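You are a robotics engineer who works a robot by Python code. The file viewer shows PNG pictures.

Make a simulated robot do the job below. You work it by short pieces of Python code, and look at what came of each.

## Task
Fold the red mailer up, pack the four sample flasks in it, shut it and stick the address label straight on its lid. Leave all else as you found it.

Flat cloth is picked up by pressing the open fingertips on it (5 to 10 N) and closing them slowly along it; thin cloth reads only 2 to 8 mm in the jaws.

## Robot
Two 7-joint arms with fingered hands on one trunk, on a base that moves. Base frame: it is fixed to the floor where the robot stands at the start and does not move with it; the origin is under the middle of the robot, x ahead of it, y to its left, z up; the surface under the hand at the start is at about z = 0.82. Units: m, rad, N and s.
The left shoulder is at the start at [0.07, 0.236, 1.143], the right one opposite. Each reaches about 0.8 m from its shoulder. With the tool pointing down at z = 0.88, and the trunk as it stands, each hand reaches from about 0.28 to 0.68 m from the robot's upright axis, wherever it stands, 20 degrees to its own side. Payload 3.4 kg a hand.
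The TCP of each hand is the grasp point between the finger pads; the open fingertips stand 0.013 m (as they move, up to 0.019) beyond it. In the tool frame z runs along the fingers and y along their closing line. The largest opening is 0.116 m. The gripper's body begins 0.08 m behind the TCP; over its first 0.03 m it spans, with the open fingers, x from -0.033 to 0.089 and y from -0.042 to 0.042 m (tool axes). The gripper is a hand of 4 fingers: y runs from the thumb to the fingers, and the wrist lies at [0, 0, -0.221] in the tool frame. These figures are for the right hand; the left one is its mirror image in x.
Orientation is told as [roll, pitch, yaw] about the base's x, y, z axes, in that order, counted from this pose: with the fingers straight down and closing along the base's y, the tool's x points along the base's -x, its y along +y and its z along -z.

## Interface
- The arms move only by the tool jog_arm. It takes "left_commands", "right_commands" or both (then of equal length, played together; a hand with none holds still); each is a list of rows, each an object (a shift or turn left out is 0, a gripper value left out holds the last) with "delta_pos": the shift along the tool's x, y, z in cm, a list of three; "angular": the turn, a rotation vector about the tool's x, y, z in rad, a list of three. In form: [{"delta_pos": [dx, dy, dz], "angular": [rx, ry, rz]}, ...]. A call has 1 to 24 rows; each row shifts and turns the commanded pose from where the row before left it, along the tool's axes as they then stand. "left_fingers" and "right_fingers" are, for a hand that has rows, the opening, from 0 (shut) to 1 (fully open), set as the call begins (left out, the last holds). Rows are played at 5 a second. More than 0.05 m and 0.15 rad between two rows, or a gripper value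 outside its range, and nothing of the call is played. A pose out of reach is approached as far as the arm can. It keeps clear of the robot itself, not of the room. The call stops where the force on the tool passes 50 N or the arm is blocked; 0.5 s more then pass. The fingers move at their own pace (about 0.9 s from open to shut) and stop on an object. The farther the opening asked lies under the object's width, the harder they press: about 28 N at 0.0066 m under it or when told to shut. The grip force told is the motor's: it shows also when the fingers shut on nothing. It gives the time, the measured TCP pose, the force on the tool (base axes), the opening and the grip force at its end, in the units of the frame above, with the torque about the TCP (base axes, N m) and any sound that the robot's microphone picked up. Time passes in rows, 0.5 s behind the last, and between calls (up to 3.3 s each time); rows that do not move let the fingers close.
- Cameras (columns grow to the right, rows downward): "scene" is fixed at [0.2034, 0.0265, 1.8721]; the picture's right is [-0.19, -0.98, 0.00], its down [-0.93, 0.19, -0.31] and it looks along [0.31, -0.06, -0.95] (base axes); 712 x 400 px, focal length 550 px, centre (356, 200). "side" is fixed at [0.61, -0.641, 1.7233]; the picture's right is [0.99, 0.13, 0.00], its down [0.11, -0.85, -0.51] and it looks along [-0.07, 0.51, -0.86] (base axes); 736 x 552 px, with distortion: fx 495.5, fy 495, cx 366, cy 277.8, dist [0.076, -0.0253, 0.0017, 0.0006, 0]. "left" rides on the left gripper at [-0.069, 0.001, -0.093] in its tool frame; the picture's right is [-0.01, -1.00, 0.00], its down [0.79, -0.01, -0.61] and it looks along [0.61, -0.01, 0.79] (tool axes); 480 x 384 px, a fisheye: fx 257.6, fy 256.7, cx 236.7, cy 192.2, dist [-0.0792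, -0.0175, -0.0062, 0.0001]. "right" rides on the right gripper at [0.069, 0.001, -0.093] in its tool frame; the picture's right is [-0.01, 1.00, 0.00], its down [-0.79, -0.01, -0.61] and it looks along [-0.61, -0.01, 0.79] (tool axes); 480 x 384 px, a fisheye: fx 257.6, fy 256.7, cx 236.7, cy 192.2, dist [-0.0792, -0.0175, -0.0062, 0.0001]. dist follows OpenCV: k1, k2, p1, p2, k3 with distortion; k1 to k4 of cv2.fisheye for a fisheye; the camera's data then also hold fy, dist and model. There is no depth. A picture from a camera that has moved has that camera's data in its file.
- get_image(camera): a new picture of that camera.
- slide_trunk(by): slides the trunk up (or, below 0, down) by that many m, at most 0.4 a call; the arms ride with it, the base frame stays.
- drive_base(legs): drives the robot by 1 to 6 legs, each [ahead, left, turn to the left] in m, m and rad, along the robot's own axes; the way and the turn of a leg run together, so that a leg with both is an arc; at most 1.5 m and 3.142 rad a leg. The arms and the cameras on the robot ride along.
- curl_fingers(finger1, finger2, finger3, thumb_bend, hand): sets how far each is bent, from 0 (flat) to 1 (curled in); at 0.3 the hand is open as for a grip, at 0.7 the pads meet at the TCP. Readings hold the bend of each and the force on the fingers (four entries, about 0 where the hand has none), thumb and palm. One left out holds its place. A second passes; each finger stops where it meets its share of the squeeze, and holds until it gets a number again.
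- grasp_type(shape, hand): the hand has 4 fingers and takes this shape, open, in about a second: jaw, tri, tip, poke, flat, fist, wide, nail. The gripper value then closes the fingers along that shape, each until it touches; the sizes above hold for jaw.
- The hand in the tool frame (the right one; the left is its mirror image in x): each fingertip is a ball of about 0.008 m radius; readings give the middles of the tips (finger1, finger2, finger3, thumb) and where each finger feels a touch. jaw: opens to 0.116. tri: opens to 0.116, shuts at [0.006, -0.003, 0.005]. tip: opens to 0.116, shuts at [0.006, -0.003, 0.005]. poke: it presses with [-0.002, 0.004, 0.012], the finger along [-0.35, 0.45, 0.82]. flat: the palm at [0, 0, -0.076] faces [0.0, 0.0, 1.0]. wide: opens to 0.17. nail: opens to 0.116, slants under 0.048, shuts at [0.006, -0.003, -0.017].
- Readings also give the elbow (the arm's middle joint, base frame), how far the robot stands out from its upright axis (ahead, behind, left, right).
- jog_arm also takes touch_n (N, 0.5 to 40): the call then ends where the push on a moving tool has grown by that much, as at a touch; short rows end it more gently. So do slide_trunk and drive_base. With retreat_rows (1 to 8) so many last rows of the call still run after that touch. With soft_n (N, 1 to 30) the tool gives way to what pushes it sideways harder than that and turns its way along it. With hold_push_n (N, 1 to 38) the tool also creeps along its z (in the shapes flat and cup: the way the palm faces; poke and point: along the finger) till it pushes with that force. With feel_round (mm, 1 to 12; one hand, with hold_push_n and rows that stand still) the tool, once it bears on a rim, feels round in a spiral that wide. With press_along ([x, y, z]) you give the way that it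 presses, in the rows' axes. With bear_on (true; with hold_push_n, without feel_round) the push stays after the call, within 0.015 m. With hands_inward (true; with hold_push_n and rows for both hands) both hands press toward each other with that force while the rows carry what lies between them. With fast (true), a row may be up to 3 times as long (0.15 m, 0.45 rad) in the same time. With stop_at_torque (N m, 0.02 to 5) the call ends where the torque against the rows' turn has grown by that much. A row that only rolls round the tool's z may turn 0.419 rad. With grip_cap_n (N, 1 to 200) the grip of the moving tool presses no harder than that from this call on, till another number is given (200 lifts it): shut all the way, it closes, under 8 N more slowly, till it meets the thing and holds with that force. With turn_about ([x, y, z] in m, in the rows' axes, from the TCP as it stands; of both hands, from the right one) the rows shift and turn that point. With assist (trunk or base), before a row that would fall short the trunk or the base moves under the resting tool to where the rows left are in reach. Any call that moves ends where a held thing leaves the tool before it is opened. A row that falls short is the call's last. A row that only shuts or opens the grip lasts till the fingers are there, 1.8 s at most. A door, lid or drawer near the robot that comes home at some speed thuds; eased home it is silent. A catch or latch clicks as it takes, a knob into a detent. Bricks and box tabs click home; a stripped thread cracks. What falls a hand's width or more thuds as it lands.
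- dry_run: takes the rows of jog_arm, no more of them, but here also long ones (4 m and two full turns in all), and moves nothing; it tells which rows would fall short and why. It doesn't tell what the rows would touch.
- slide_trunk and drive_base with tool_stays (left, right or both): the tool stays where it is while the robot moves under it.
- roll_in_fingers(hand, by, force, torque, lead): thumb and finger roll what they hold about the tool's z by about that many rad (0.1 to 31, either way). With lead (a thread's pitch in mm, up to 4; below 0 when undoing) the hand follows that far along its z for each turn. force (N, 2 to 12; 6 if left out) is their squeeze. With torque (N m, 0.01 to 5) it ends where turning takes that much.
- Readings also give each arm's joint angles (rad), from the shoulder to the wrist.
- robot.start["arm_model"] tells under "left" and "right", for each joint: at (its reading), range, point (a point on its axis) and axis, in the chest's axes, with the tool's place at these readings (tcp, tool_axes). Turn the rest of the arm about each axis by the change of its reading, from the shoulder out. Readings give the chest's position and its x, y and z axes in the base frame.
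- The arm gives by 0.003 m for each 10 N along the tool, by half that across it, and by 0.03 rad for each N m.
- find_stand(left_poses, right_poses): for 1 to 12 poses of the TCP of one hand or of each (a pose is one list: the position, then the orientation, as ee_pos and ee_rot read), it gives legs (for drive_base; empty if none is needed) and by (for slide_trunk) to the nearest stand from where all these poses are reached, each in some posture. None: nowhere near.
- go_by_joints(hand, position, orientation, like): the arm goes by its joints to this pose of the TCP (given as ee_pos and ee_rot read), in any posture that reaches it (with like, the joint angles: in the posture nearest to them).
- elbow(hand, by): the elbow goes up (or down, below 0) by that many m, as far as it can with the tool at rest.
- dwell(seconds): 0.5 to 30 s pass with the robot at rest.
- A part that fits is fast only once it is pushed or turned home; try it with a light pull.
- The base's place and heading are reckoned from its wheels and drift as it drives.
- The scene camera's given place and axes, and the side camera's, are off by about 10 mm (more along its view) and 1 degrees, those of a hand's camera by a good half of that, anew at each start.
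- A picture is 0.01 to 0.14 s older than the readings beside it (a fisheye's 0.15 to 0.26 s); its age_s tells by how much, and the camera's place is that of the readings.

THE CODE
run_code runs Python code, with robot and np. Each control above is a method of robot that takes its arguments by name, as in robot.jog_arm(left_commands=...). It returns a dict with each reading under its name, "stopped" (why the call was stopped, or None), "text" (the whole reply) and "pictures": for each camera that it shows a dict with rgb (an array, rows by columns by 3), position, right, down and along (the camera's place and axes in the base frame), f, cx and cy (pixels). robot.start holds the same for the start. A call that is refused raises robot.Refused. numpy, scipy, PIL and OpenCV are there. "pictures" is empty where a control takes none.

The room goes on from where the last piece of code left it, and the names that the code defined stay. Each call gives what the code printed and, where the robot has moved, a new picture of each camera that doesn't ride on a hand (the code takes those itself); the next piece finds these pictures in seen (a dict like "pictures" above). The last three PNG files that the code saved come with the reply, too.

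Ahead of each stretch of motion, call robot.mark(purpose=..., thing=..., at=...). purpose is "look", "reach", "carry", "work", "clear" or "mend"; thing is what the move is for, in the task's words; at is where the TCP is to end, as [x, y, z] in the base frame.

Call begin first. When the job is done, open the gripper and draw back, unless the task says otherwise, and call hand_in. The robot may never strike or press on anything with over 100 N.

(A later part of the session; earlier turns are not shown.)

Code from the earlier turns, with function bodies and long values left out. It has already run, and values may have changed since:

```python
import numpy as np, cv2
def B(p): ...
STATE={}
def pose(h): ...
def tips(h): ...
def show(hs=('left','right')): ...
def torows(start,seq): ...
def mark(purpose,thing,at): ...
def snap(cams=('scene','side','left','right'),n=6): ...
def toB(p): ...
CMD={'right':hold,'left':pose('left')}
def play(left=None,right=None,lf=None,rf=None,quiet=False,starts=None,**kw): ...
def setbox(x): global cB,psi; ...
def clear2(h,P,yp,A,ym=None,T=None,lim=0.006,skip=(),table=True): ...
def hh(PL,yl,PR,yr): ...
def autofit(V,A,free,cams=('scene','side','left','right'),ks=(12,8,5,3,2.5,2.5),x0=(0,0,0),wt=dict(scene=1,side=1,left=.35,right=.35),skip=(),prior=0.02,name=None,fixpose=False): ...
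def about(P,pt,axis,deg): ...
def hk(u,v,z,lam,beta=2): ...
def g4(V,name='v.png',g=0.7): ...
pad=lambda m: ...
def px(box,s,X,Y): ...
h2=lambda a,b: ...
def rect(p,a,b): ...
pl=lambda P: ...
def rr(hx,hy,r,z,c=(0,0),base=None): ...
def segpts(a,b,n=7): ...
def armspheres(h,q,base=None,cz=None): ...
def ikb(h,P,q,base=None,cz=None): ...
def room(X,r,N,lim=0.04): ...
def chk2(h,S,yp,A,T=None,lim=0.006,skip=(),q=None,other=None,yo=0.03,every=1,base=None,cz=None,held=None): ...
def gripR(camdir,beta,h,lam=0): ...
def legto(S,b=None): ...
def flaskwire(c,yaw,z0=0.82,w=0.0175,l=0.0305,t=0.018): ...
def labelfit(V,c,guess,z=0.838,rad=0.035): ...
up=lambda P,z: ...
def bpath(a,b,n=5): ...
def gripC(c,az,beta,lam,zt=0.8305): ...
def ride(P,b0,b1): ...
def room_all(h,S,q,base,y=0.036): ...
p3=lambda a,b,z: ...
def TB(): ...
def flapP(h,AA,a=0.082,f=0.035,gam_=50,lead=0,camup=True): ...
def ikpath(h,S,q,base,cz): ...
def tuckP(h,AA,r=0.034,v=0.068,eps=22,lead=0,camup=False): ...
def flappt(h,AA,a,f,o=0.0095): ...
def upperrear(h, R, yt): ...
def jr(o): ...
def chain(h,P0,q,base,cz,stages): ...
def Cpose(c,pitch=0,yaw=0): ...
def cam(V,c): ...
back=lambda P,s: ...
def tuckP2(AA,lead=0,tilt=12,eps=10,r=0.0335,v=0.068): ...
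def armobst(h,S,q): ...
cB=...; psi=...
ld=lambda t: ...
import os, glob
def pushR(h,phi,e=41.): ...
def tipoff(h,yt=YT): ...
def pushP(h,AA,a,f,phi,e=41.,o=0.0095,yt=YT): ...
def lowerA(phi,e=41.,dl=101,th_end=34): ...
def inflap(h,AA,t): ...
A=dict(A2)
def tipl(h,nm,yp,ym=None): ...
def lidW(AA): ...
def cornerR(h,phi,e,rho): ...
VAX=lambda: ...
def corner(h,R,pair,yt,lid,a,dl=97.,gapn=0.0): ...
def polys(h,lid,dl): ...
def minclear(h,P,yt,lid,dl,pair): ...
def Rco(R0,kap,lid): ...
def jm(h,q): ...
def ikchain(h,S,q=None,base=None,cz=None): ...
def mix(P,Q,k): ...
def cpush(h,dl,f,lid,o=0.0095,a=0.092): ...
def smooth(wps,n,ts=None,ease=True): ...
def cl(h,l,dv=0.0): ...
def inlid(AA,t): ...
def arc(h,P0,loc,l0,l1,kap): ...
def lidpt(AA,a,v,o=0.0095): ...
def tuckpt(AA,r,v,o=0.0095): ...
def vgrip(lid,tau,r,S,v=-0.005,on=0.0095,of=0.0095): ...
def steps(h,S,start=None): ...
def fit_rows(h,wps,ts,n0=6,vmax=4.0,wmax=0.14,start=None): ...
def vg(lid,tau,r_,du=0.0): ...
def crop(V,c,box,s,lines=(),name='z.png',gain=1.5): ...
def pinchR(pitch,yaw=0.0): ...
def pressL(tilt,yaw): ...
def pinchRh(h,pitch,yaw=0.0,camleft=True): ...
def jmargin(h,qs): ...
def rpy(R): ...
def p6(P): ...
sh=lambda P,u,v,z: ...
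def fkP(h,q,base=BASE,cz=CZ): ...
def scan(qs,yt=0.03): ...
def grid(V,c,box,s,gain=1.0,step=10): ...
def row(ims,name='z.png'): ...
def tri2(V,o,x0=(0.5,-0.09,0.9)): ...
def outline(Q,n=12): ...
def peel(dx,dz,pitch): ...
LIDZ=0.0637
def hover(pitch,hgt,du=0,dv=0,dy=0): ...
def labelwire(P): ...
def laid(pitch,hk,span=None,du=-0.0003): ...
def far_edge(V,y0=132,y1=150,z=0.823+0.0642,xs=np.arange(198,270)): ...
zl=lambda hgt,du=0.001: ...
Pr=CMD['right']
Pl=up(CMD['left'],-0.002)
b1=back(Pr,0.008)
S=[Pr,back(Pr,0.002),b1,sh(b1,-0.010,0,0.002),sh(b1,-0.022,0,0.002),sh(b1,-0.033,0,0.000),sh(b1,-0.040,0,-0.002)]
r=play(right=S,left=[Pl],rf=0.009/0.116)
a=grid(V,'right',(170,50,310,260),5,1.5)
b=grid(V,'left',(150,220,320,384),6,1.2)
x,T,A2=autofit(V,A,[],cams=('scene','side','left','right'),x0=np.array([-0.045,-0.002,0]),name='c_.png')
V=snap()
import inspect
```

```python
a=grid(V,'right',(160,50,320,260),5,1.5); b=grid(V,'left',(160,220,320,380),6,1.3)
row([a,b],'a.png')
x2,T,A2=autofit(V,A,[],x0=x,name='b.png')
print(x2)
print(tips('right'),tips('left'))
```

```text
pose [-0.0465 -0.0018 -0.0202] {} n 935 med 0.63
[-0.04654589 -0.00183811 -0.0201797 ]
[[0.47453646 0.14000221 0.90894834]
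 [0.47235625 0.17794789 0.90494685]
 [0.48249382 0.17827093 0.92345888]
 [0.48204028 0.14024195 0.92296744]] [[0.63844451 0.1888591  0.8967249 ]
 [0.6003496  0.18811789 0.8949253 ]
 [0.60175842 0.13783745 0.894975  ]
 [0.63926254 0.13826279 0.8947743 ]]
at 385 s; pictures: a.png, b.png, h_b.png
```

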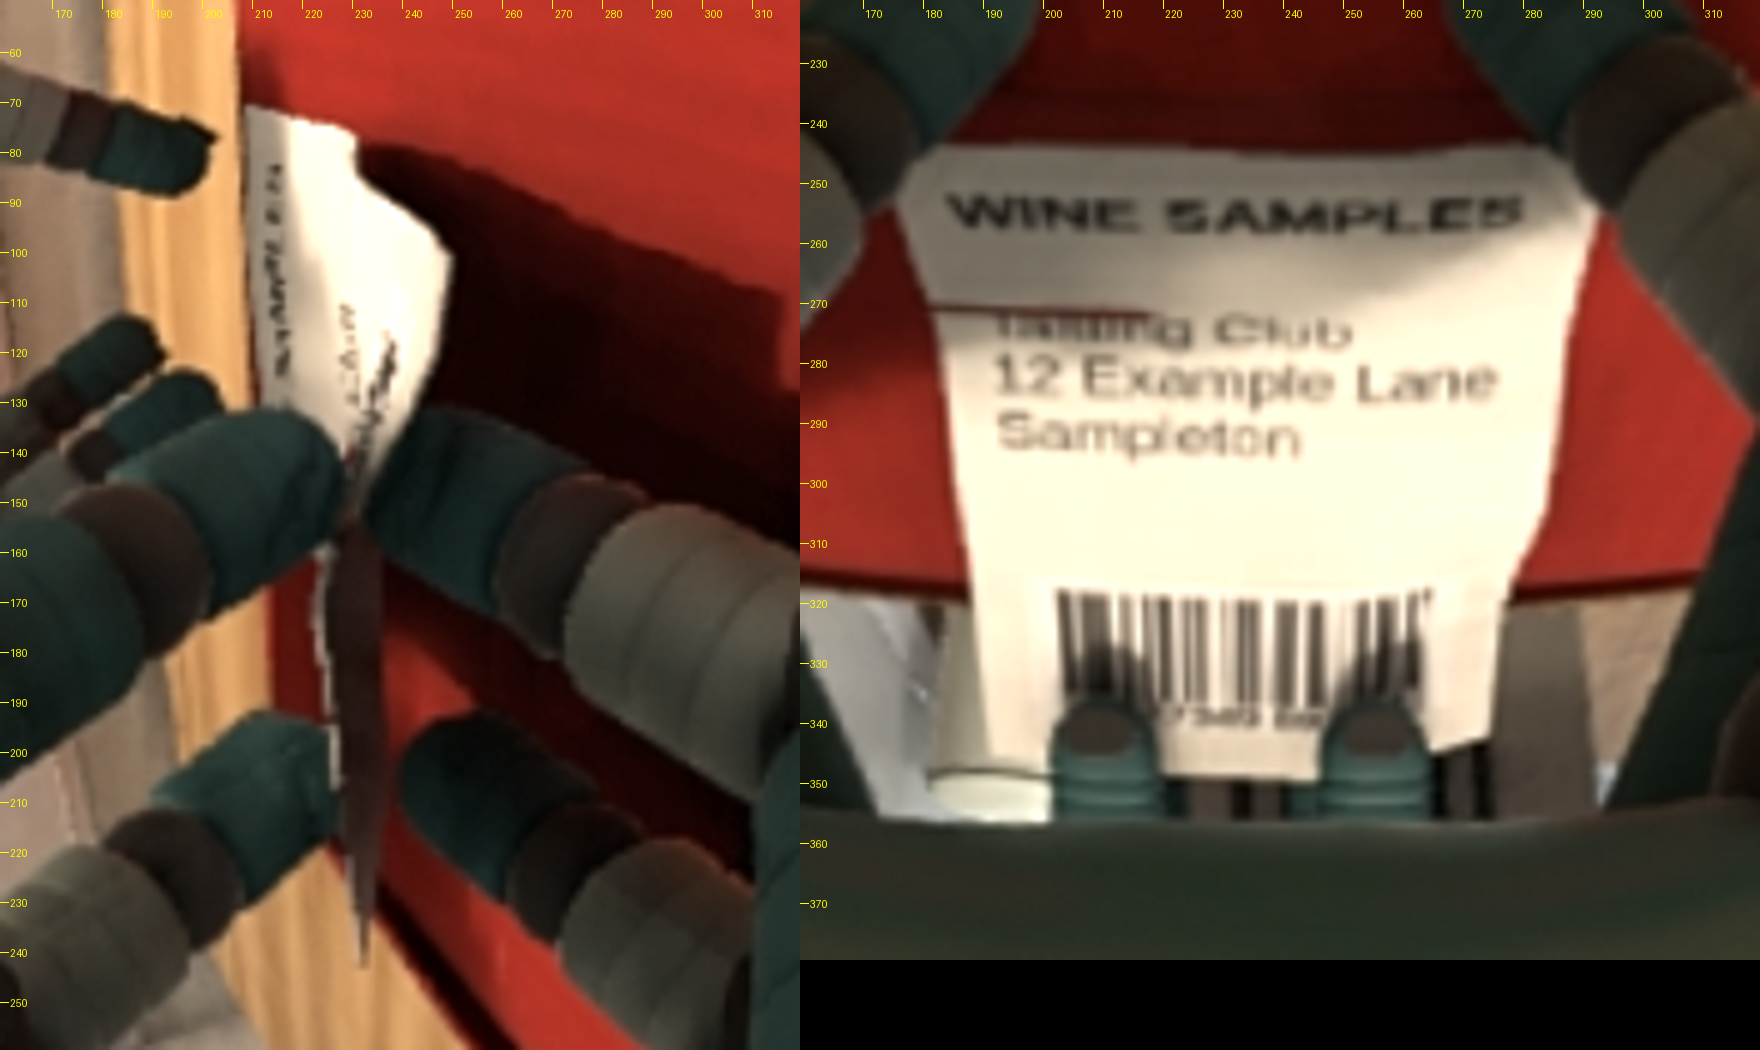

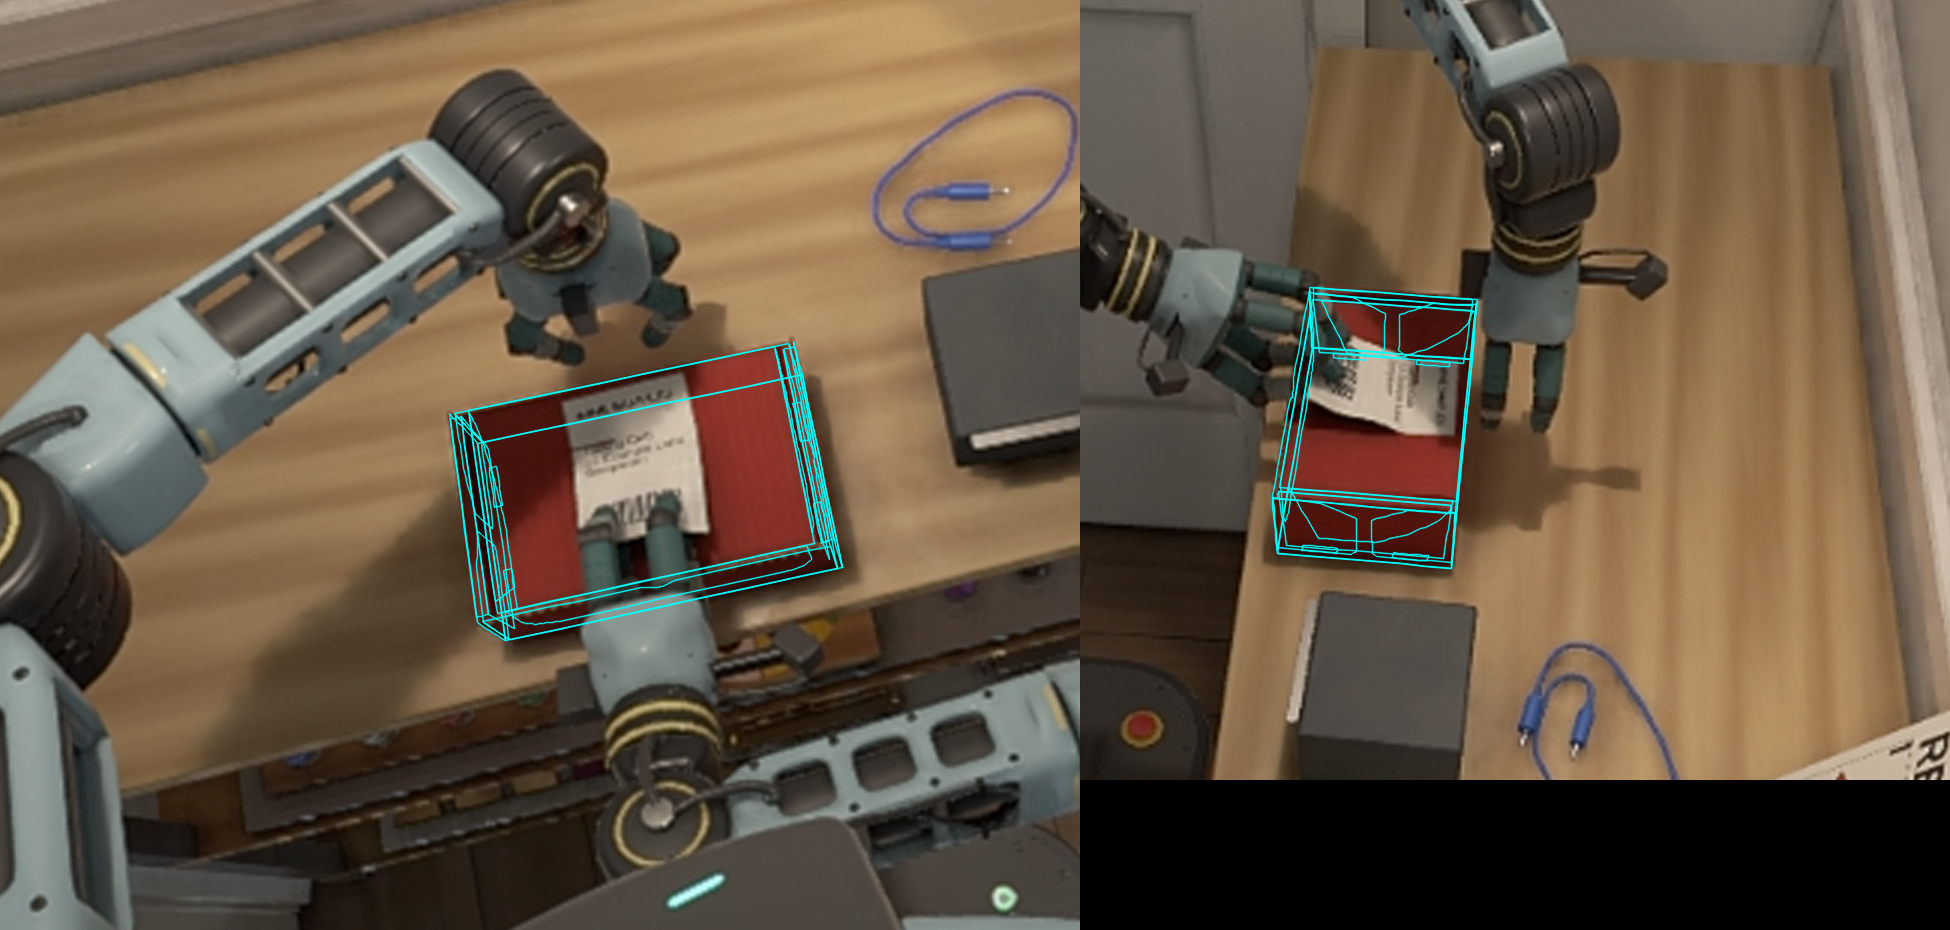

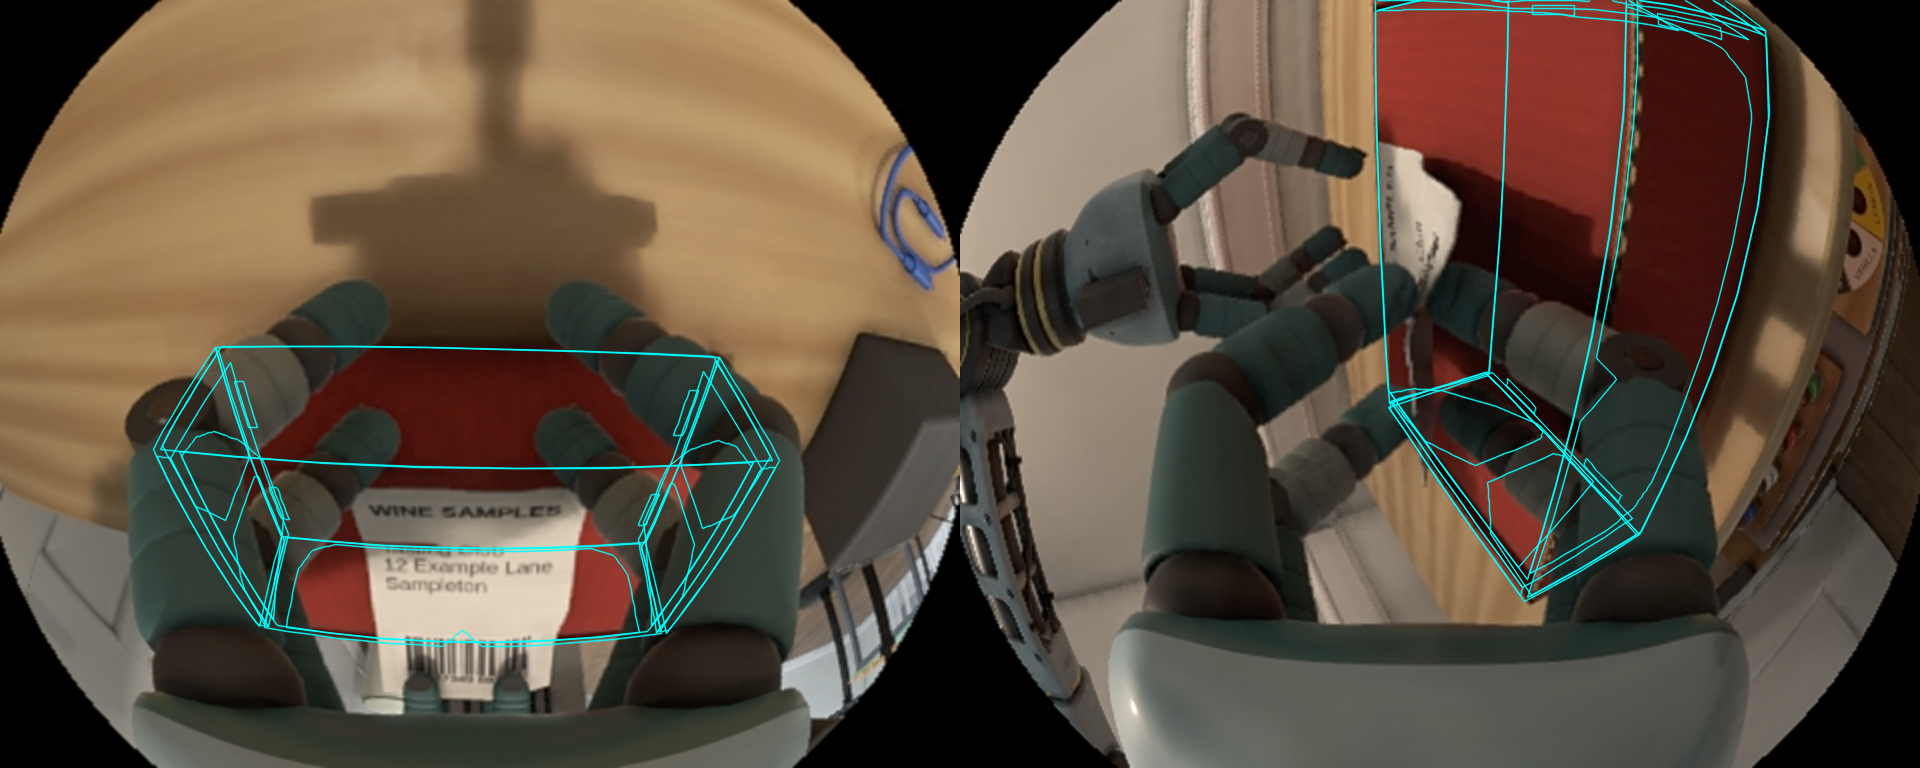

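```python
setbox(x2)
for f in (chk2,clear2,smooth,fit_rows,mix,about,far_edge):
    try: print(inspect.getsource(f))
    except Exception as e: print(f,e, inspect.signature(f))
print(toB(tips('right')[0])*1000, toB(pose('right')[0])*1000, toB(pose('left')[0])*1000)
print(STATE.keys())
```

```text
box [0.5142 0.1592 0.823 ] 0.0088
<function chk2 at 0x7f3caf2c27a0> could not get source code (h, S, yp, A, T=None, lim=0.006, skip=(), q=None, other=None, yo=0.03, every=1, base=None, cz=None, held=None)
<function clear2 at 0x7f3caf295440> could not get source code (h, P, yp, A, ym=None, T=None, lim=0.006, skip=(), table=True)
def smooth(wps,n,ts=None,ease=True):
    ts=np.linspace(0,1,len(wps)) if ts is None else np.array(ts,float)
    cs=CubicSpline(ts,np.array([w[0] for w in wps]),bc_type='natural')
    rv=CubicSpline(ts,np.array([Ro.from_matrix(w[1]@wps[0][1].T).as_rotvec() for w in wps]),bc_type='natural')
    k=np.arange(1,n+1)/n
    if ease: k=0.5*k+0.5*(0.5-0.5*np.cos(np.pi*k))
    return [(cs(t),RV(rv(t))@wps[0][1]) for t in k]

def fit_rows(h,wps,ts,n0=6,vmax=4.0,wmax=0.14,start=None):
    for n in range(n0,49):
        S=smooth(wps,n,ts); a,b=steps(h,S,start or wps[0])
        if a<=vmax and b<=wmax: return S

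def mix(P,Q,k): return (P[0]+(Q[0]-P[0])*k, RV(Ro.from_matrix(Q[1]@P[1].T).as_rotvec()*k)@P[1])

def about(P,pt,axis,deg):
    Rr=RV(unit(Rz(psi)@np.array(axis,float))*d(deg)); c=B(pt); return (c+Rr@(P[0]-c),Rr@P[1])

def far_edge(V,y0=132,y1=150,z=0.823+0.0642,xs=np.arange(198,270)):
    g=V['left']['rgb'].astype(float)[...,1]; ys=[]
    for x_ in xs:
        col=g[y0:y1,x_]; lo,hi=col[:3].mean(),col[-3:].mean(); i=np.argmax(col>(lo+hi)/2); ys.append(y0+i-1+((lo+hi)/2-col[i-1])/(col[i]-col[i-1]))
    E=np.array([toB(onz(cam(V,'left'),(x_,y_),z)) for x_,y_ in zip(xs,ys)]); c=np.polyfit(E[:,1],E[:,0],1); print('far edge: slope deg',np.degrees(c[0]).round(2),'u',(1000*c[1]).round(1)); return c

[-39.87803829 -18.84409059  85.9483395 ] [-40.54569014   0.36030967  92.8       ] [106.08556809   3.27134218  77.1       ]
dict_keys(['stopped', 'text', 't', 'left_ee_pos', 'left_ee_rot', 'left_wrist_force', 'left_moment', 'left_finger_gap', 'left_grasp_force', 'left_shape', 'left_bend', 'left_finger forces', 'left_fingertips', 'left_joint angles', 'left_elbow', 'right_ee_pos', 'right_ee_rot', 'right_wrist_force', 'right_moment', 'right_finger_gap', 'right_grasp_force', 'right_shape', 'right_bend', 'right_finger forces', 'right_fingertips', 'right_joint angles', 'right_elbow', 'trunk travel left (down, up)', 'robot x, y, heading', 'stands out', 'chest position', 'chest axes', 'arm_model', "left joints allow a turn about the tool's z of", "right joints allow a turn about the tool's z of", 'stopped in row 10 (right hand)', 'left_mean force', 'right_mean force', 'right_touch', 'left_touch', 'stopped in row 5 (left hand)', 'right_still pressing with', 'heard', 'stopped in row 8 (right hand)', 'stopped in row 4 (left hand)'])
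at 385 s; pictures: none, as the robot has not moved
```

```python
RL=pressL(0,psi)
LP=lambda u,h,v=-0.0015:(B([u,v,LIDZ+0.013+h]),RL)
wps=[CMD['left'],LP(0.098,0.009,0.002),LP(0.068,0.013,0),LP(0.044,0.009),LP(0.0385,0.003)]
S=smooth(wps,6,[0,0.2,0.5,0.8,1]); print(steps('left',S))
for P in S: print((toB(P[0])*1000).round(1))
chk2('left',S,0.025,A,lim=0.004,other='right',yo=0.0124)
print(STATE['right_bend'],STATE['right_fingertips'])
print(robot.dry_run(left_commands=torows(CMD['left'],S))['text'][:400])
```

```text
(np.float64(2.28), np.float64(0.016))
[101.8   2.2  82.2]
[90.7  1.5 88.2]
[68.  -0.  89.7]
[49.3 -1.2 87.6]
[41.  -1.6 83.4]
[38.5 -1.5 79.7]
Traceback (most recent call last):
  File "code275", line 6, in <module>
    chk2('left',S,0.025,A,lim=0.004,other='right',yo=0.0124)
    ~~~~^^^^^^^^^^^^^^^^^^^^^^^^^^^^^^^^^^^^^^^^^^^^^^^^^^^^
IndexError: string index out of range
at 385 s; pictures: none, as the robot has not moved
```

```python
try:
    print(chk2('left',S,0.025,A,lim=0.004,other=pose('right'),yo=0.0124))
except Exception as e:
    import traceback; traceback.print_exc()
print(STATE['right_bend'],STATE['right_fingertips'])
print(robot.dry_run(left_commands=torows(CMD['left'],S))['text'][:400])
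```

```text
Traceback (most recent call last):
  File "code276", line 2, in <module>
    print(chk2('left',S,0.025,A,lim=0.004,other=pose('right'),yo=0.0124))
          ~~~~^^^^^^^^^^^^^^^^^^^^^^^^^^^^^^^^^^^^^^^^^^^^^^^^^^^^^^^^^^
  File "<string>", line 37, in chk2
  File "<string>", line 11, in hh
  File "<string>", line 24, in hand_spheres
ValueError: matmul: Input operand 1 does not have enough dimensions (has 0, gufunc core with signature (n?,k),(k,m?)->(n?,m?) requires 1)
[0.71, 0.69, 0.69, 0.67] [[0.0192, 0.006, 0.0034], [-0.0188, 0.01, 0.0042], [-0.0188, -0.0111, 0.0048], [0.0192, -0.0099, 0.0037]]
every row is in reach
left fingertips at the last pose, as now bent (base frame): [[0.572, 0.185, 0.899], [0.534, 0.185, 0.898], [0.534, 0.135, 0.898], [0.571, 0.135, 0.898]]
at 385 s; pictures: scene, side
```

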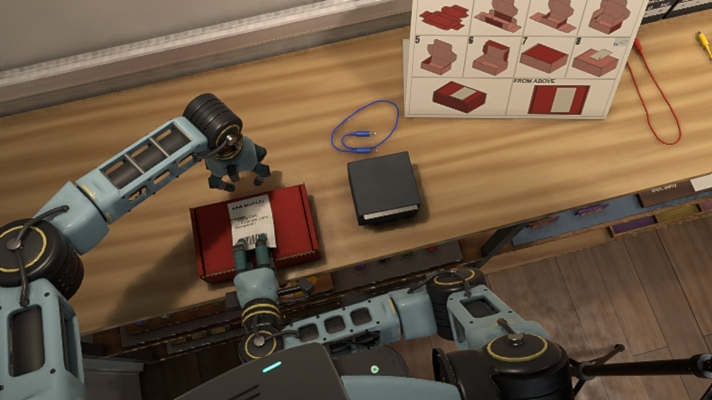

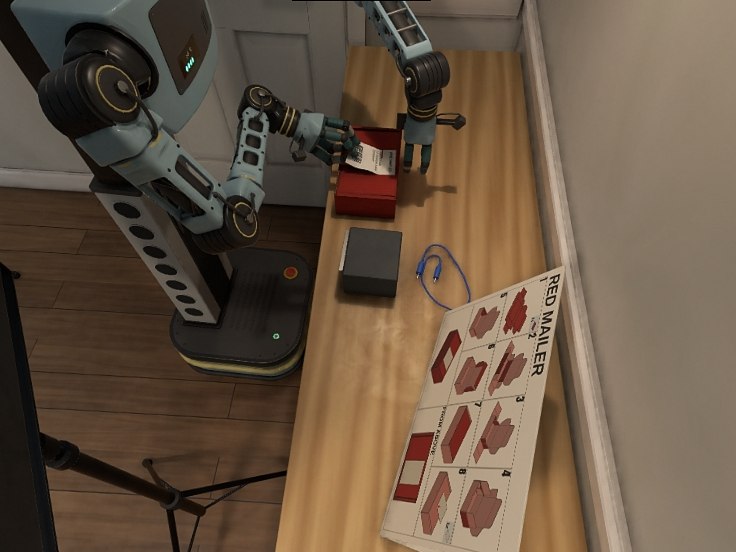

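```python
print(chk2('left',S,0.025,A,lim=0.004,other=[pose('right')]*len(S),yo=0.0124))
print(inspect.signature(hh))
```

```text
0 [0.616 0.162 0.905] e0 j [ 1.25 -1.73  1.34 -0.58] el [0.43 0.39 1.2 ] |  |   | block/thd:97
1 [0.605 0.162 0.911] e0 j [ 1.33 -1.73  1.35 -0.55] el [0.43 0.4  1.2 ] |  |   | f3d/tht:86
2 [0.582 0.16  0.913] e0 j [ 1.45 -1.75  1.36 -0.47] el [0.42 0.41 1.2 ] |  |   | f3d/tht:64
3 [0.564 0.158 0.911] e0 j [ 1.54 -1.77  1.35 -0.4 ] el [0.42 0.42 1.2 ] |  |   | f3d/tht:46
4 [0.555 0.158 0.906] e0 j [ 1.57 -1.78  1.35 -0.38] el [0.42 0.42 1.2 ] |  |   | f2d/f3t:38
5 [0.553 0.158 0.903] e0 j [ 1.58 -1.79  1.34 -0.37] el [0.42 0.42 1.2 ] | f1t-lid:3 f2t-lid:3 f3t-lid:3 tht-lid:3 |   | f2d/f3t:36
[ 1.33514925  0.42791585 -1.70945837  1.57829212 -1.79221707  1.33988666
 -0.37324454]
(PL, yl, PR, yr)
at 385 s; pictures: none, as the robot has not moved
```

```python
mark('mend','address label',LP(0.0385,0)[0])
r=play(left=S,quiet=True)
if not r['stopped']:
    r=play(left=[S[-1]]*5,hold_push_n=9,bear_on=True)
show(('left','right'))
V=snap(); g4(V)
```

```text
5 rows
t 388.3 stopped None base [0.0986, 0.0973, -0.003] chest [0.0978, 0.0951, 1.2641]
  left pos [0.5528, 0.16, 0.9023] rot [-0.002, -0.003, 0.004] F [-0.2, -0.7, 11.4] M [-0.1, -0.07, 0.01] gap 0.0326 gf 0.1 ff [3.0, 0.5, 1.9, 0.0, 4.8, 0.0]
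     q [1.333, 0.442, -1.709, 1.599, -1.801, 1.34, -0.37] elbow [0.4163, 0.4234, 1.2002]
  > left_mean force: [0.51, -0.4, 6.96]
  > left_touch: [[-0.0195, 0.027, 0.014], [0.023, 0.0267, 0.0148], [0.0235, -0.0269, 0.0137], [-0.0192, -0.0274, 0.0135]]
  > right_mean force: [0.19, 0.33, -0.48]
  > right_touch: [[0.0181, 0.001, 0.0064], -, -, -]
  > left joints allow a turn about the tool's z of: [2.618, -3.491]
t 388.3 stopped None base [0.0986, 0.0973, -0.003] chest [0.0978, 0.0951, 1.2641]
  left pos [0.5528, 0.16, 0.9023] rot [-0.002, -0.003, 0.004] F [-0.2, -0.7, 11.4] M [-0.1, -0.07, 0.01] gap 0.0326 gf 0.1 ff [3.0, 0.5, 1.9, 0.0, 4.8, 0.0]
     q [1.333, 0.442, -1.709, 1.599, -1.801, 1.34, -0.37] elbow [0.4163, 0.4234, 1.2002]
  right pos [0.4735, 0.1594, 0.9159] rot [-1.098, 0.002, 1.599] F [0.6, 0.4, 0.2] M [0.01, -0.02, 0.01] gap 0.0085 gf 0.1 ff [0.5, 0.0, 0.0, 0.0, 0.0, 0.0]
     q [0.469, 0.141, -1.614, 1.826, -0.639, -1.665, -1.616] elbow [0.2868, -0.1483, 1.0167]
  > left_mean force: [0.51, -0.4, 6.96]
  > left_touch: [[-0.0195, 0.027, 0.014], [0.023, 0.0267, 0.0148], [0.0235, -0.0269, 0.0137], [-0.0192, -0.0274, 0.0135]]
  > right_mean force: [0.19, 0.33, -0.48]
  > right_touch: [[0.0181, 0.001, 0.0064], -, -, -]
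  > left joints allow a turn about the tool's z of: [2.618, -3.491]
at 388 s; pictures: scene, side, v.png
```

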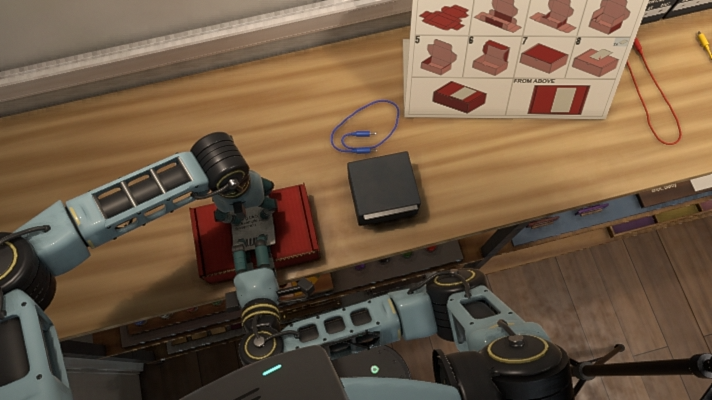

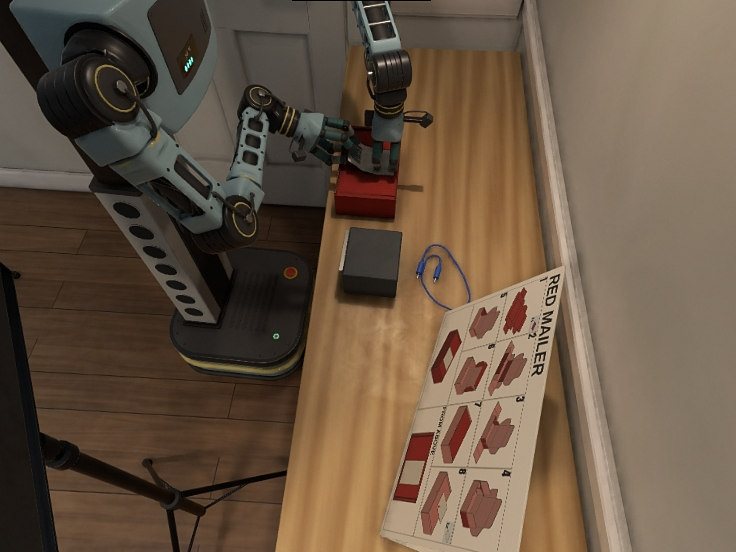

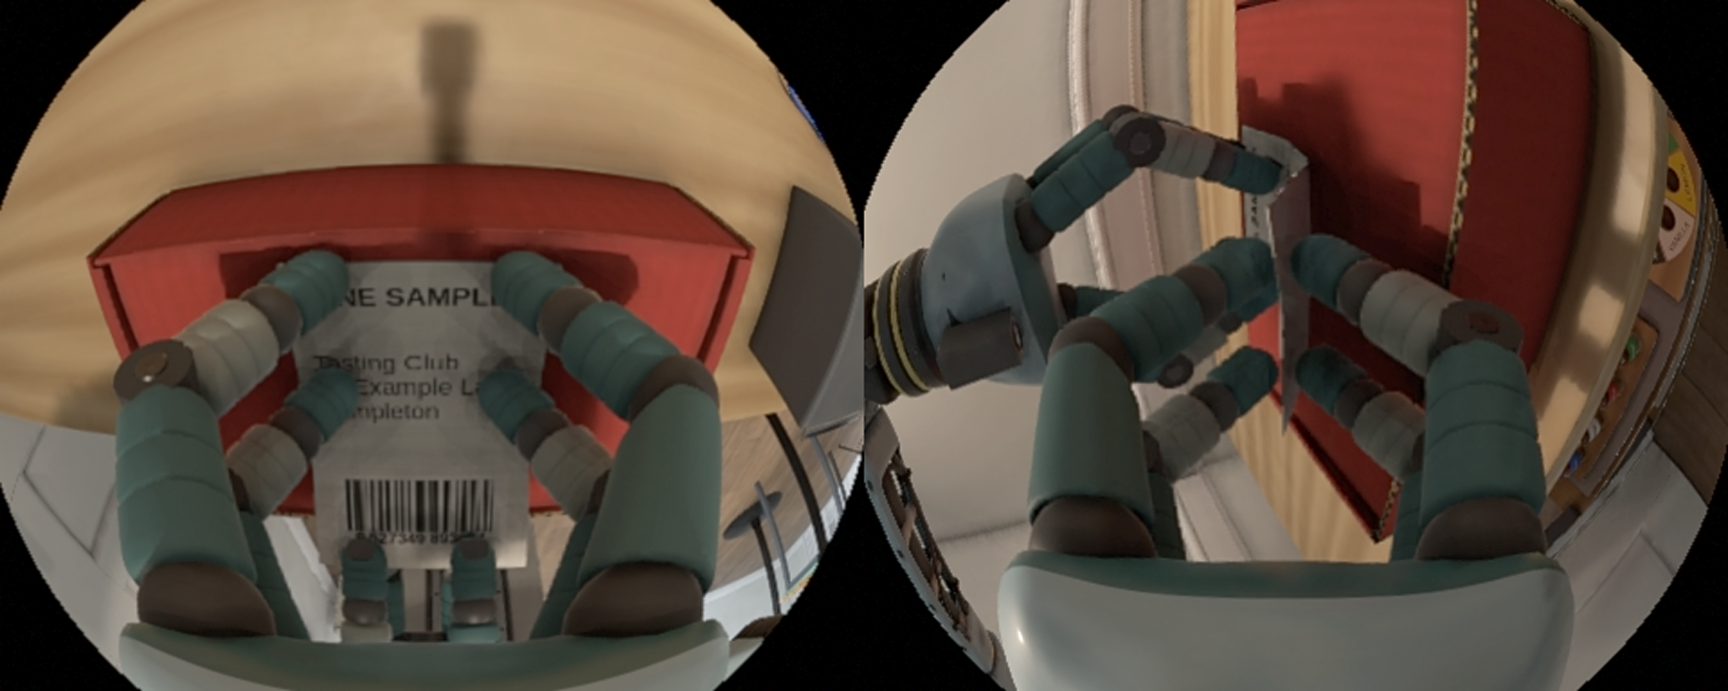

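```python
print(STATE['right_bend'],STATE['right_fingertips'])
print(STATE['left_bend'],STATE['left_fingertips']); print((np.array([toB(t) for t in tips('left')])*1000).round(1))
a=grid(V,'right',(180,50,300,260),5,2.2); b=grid(V,'left',(150,130,330,340),5,1.8)
row([a,b],'a.png')
row([crop(V,'side',(320,110,420,220),8) if False else grid(V,'side',(320,110,420,220),8,1.5)],'b.png')
```

```text
[0.7, 0.69, 0.69, 0.67] [[0.0189, 0.0078, 0.0039], [-0.0188, 0.01, 0.0042], [-0.0188, -0.0111, 0.0048], [0.0192, -0.0099, 0.0037]]
[0.58, 0.58, 0.59, 0.59] [[-0.0188, 0.0257, 0.0051], [0.0192, 0.0253, 0.0052], [0.0193, -0.025, 0.0051], [-0.019, -0.025, 0.0058]]
[[ 57.5  26.1  74.2]
 [ 19.5  25.8  74. ]
 [ 19.2 -24.5  74.2]
 [ 57.5 -24.6  73.6]]
at 388 s; pictures: a.png, b.png
```

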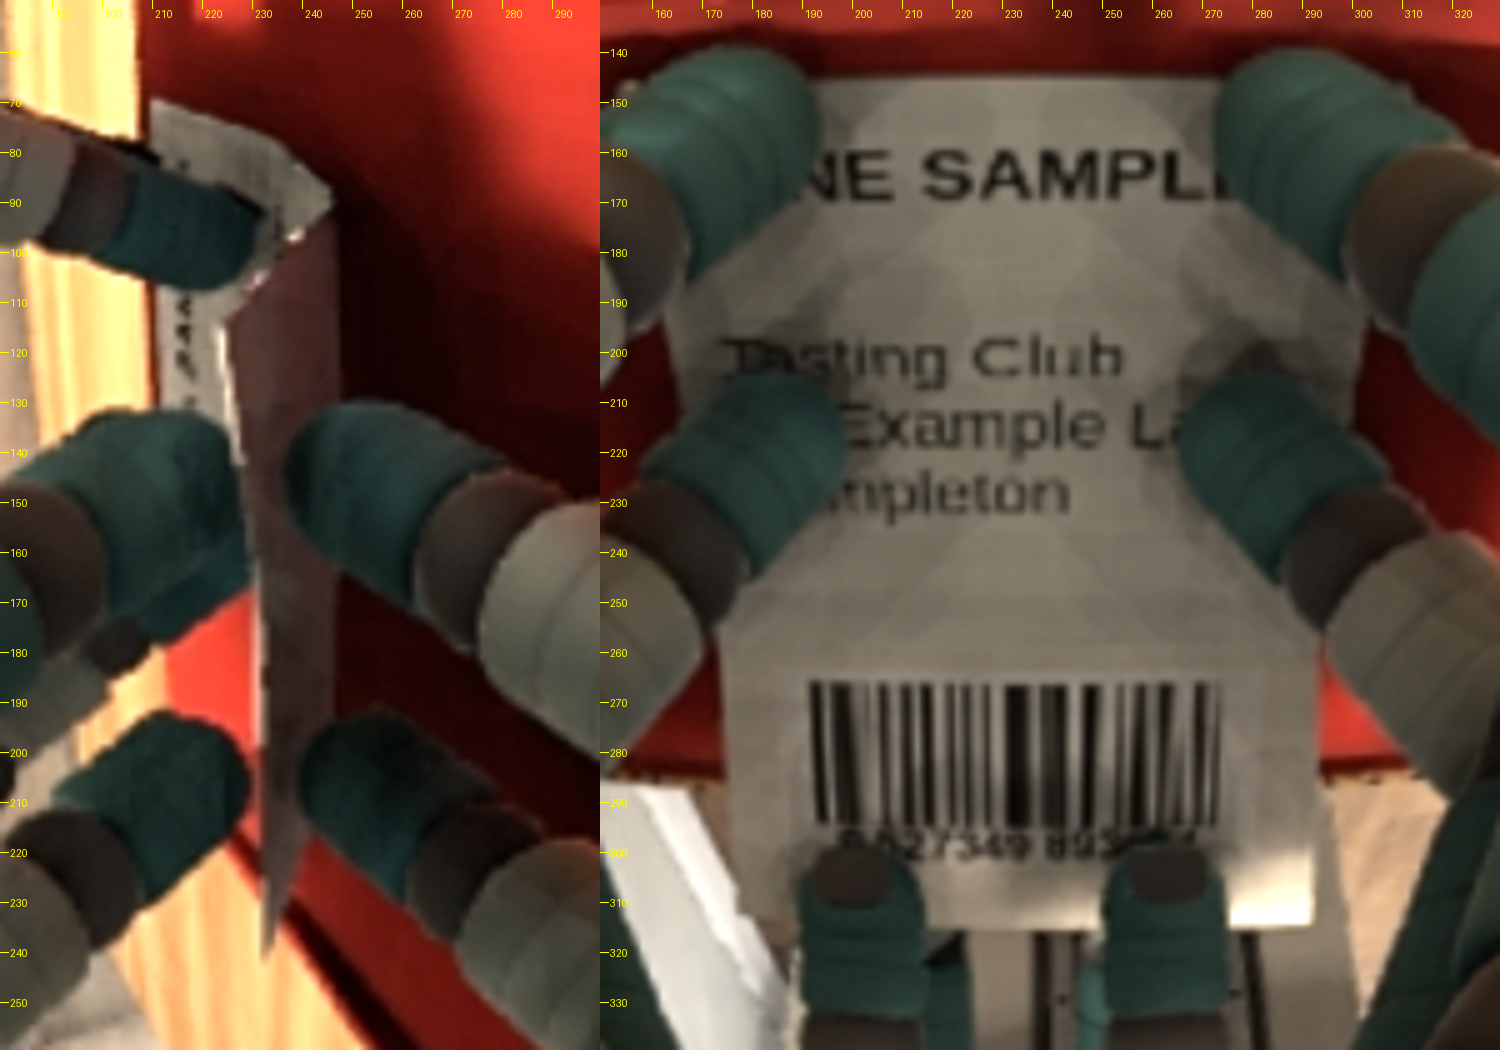

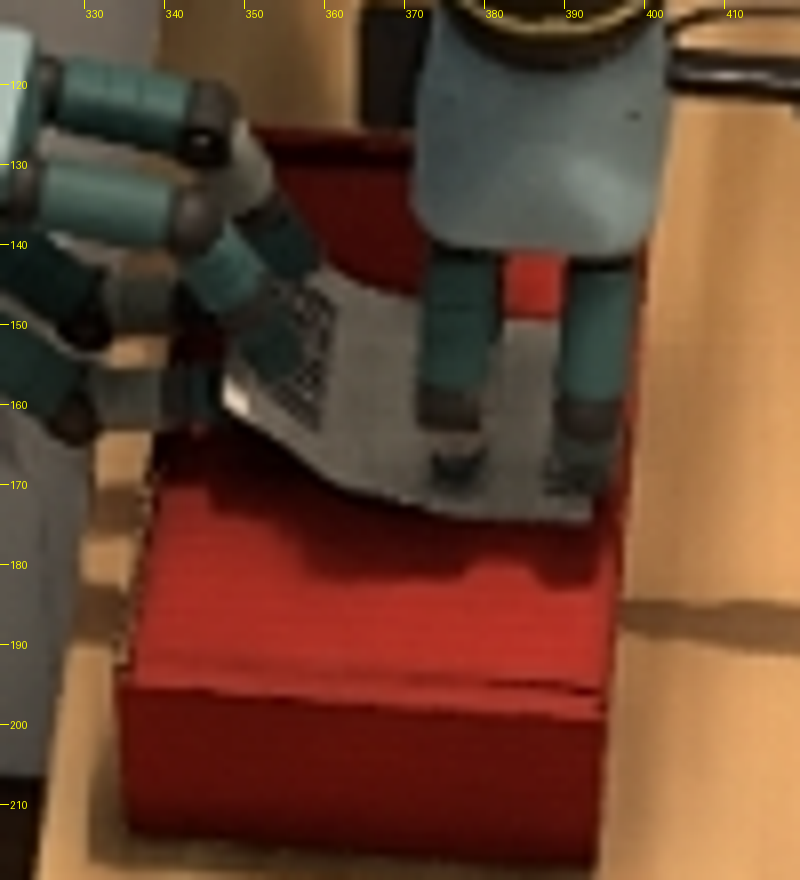

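```python
P=CMD['right']; print(toB(P[0])*1000, toB(pose('right')[0])*1000)
for g in (0.0087,0.02,0.026):
    for du,dz in ((0,0),(0,0.002),(-0.01,0.003),(-0.02,0.003),(-0.03,0.003),(-0.045,0.003)):
        print(g,du,dz,clear2('right',sh(P,du,0,dz),g/2+0.008,A,lim=0.008))
S=[sh(P,0,0,0.002),sh(P,-0.008,0,0.003),sh(P,-0.018,0,0.003),sh(P,-0.028,0,0.003),sh(P,-0.038,0,0.003),sh(P,-0.045,0,0.003)]
print(robot.dry_run(right_commands=torows(CMD['right'],S))['text'][:400])
chk2('right',S,0.019,A,lim=0.004)
```

```text
[-40.43316212   2.09985404  92.44302102] [-40.74392415   0.56206021  92.9       ]
0.0087 0 0 f1d-front:4 f2d-front:4 f1d-lid:5 f1t-lid:8 f2d-lid:5 f2t-lid:8 f1d-tuck:5 f2d-tuck:5
0.0087 0 0.002 f1d-front:6 f2d-front:6 f1d-lid:7 f2d-lid:7 f1d-tuck:7 f2d-tuck:7
0.0087 -0.01 0.003 f1d-front:8
0.0087 -0.02 0.003 
0.0087 -0.03 0.003 
0.0087 -0.045 0.003 
0.02 0 0 f1d-front:0 f2d-front:1 f1d-lid:2 f1t-lid:3 f2d-lid:2 f2t-lid:3 f1d-tuck:2 f2d-tuck:2
0.02 0 0.002 f1d-front:2 f2d-front:3 f1d-lid:4 f1t-lid:5 f2d-lid:4 f2t-lid:5 f1d-tuck:4 f2d-tuck:4
0.02 -0.01 0.003 f1d-front:4 f2d-front:4 f1d-lid:5 f1t-lid:6 f2d-lid:5 f2t-lid:6 f1d-tuck:5 f2d-tuck:5
0.02 -0.02 0.003 f1d-front:7 f1t-front:5 f2d-front:7 f2t-front:5 f1t-lid:6 f2t-lid:6 f1t-tuck:6 f2t-tuck:6
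0.02 -0.03 0.003 f1t-front:7 f2t-front:7
0.02 -0.045 0.003 
0.026 0 0 f1d-front:-1 f2d-front:-1 f1d-lid:-0 f1t-lid:0 f2d-lid:-0 f2t-lid:0 f1d-tuck:-0 f2d-tuck:-0
0.026 0 0.002 f1d-front:1 f2d-front:1 f1d-lid:2 f1t-lid:2 f2d-lid:2 f2t-lid:2 f1d-tuck:2 f2d-tuck:2
0.026 -0.01 0.003 f1d-front:2 f1t-front:7 f2d-front:2 f2t-front:7 f1d-lid:3 f1t-lid:3 f2d-lid:4 f2t-lid:3 f1d-tuck:3 f1t-tuck:6 f2d-tuck:4 f2t-tuck:5
0.026 -0.02 0.003 f1d-front:6 f1t-front:3 f2d-front:6 f2t-front:3 f1t-lid:3 f2t-lid:4 f1t-tuck:3 f2t-tuck:4
0.026 -0.03 0.003 f1t-front:5 f2t-front:5 f1t-lid:8 f1t-tuck:8
0.026 -0.045 0.003 
every row is in reach
right fingertips at the last pose, as now bent (base frame): [[0.429, 0.142, 0.91], [0.428, 0.18, 0.908], [0.437, 0.18, 0.927], [0.437, 0.142, 0.926]]
0 [0.474 0.161 0.917] e0 j [ 1.81 -0.63 -1.66 -1.62] el [ 0.29 -0.15  1.02] | f1d-front:2 f2d-front:2 f1d-lid:3 f2d-lid:3 f1d-tuck:3 f2d-tuck:3 |  
1 [0.466 0.161 0.918] e0 j [ 1.83 -0.64 -1.68 -1.62] el [ 0.29 -0.15  1.02] | f1d-front:4 f2d-front:3 |  
2 [0.456 0.161 0.918] e0 j [ 1.84 -0.66 -1.7  -1.61] el [ 0.28 -0.15  1.02] |  |  
3 [0.446 0.161 0.918] e0 j [ 1.85 -0.68 -1.72 -1.61] el [ 0.28 -0.15  1.01] |  |  
4 [0.436 0.161 0.918] e0 j [ 1.86 -0.7  -1.74 -1.61] el [ 0.28 -0.15  1.01] |  |  
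5 [0.429 0.161 0.918] e0 j [ 1.87 -0.71 -1.75 -1.61] el [ 0.27 -0.15  1.01] |  |
at 388 s; pictures: scene, side
```

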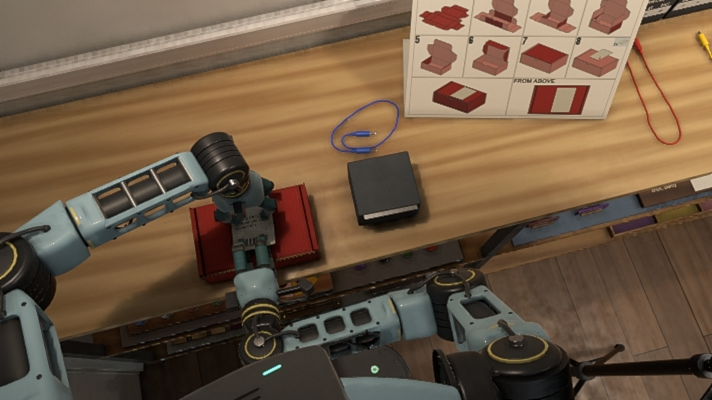

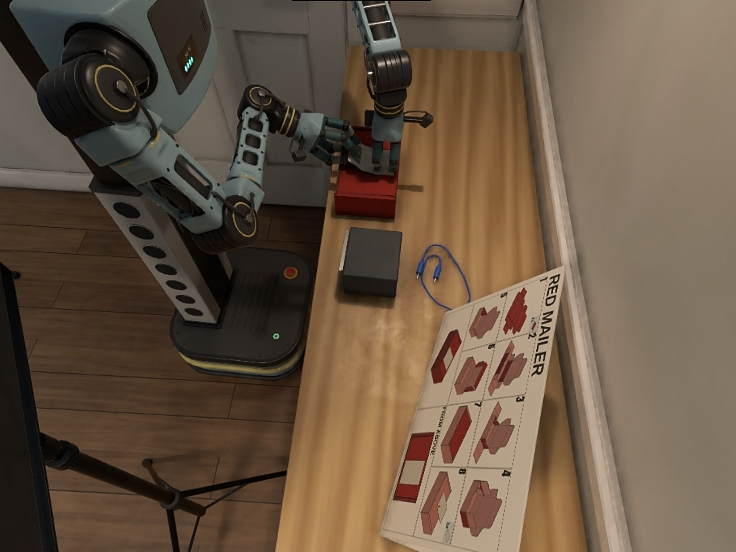

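```python
S=[sh(P,0,0,0.002),sh(P,-0.003,0,0.003),sh(P,-0.009,0,0.003),sh(P,-0.015,0,0.003),sh(P,-0.021,0,0.003),sh(P,-0.027,0,0.003),sh(P,-0.032,0,0.003)]
mark('mend','address label',S[-1][0])
r=play(right=S,rf=0.175,touch_n=5,quiet=True)
show(('left','right')); print(STATE['right_fingertips'])
V=snap(); g4(V); row([grid(V,'side',(310,110,420,220),8,1.5)],'b.png')
```

```text
t 389.6 stopped stopped in row 4 (right hand): the force on the tool changed by as much as was asked; the commanded pose now lies on the row's line, as far along as the tool got base [0.0986, 0.0973, -0.003] chest [0.0981, 0.0952, 1.264]
  left pos [0.5528, 0.1597, 0.9022] rot [0.0, 0.0, 0.004] F [1.3, 0.8, 6.0] M [-0.04, 0.09, 0.0] gap 0.034 gf 0.0 ff [0.3, 2.2, 3.5, 0.0, 1.4, 0.0]
     q [1.333, 0.438, -1.707, 1.595, -1.798, 1.342, -0.372] elbow [0.4163, 0.4234, 1.2002]
  right pos [0.4714, 0.1608, 0.9205] rot [-1.098, 0.002, 1.597] F [-2.6, -0.7, -0.6] M [0.01, 0.03, -0.04] gap 0.0215 gf 0.0 ff [0.5, 0.0, 0.1, 0.0, 0.0, 0.1]
     q [0.468, 0.14, -1.613, 1.838, -0.641, -1.676, -1.625] elbow [0.2868, -0.1483, 1.0167]
  > left_touch: [[-0.0174, 0.0284, 0.0131], [0.0233, 0.0278, 0.0138], [0.0228, -0.0272, 0.0127], [-0.0173, -0.0269, 0.0138]]
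  > right_touch: [[0.0202, 0.014, 0.002], -, -, -]
  > right joints allow a turn about the tool's z of: [4.887, -2.443]
  > stopped in row 4 (right hand): the force on the tool changed by as much as was asked; the commanded pose now lies on the row's line, as far along as the tool got
[[0.0185, 0.0211, 0.0054], [-0.0188, 0.0181, 0.0052], [-0.0185, -0.0183, 0.0034], [0.019, -0.0179, 0.0036]]
at 390 s; pictures: scene, side, v.png, b.png
```

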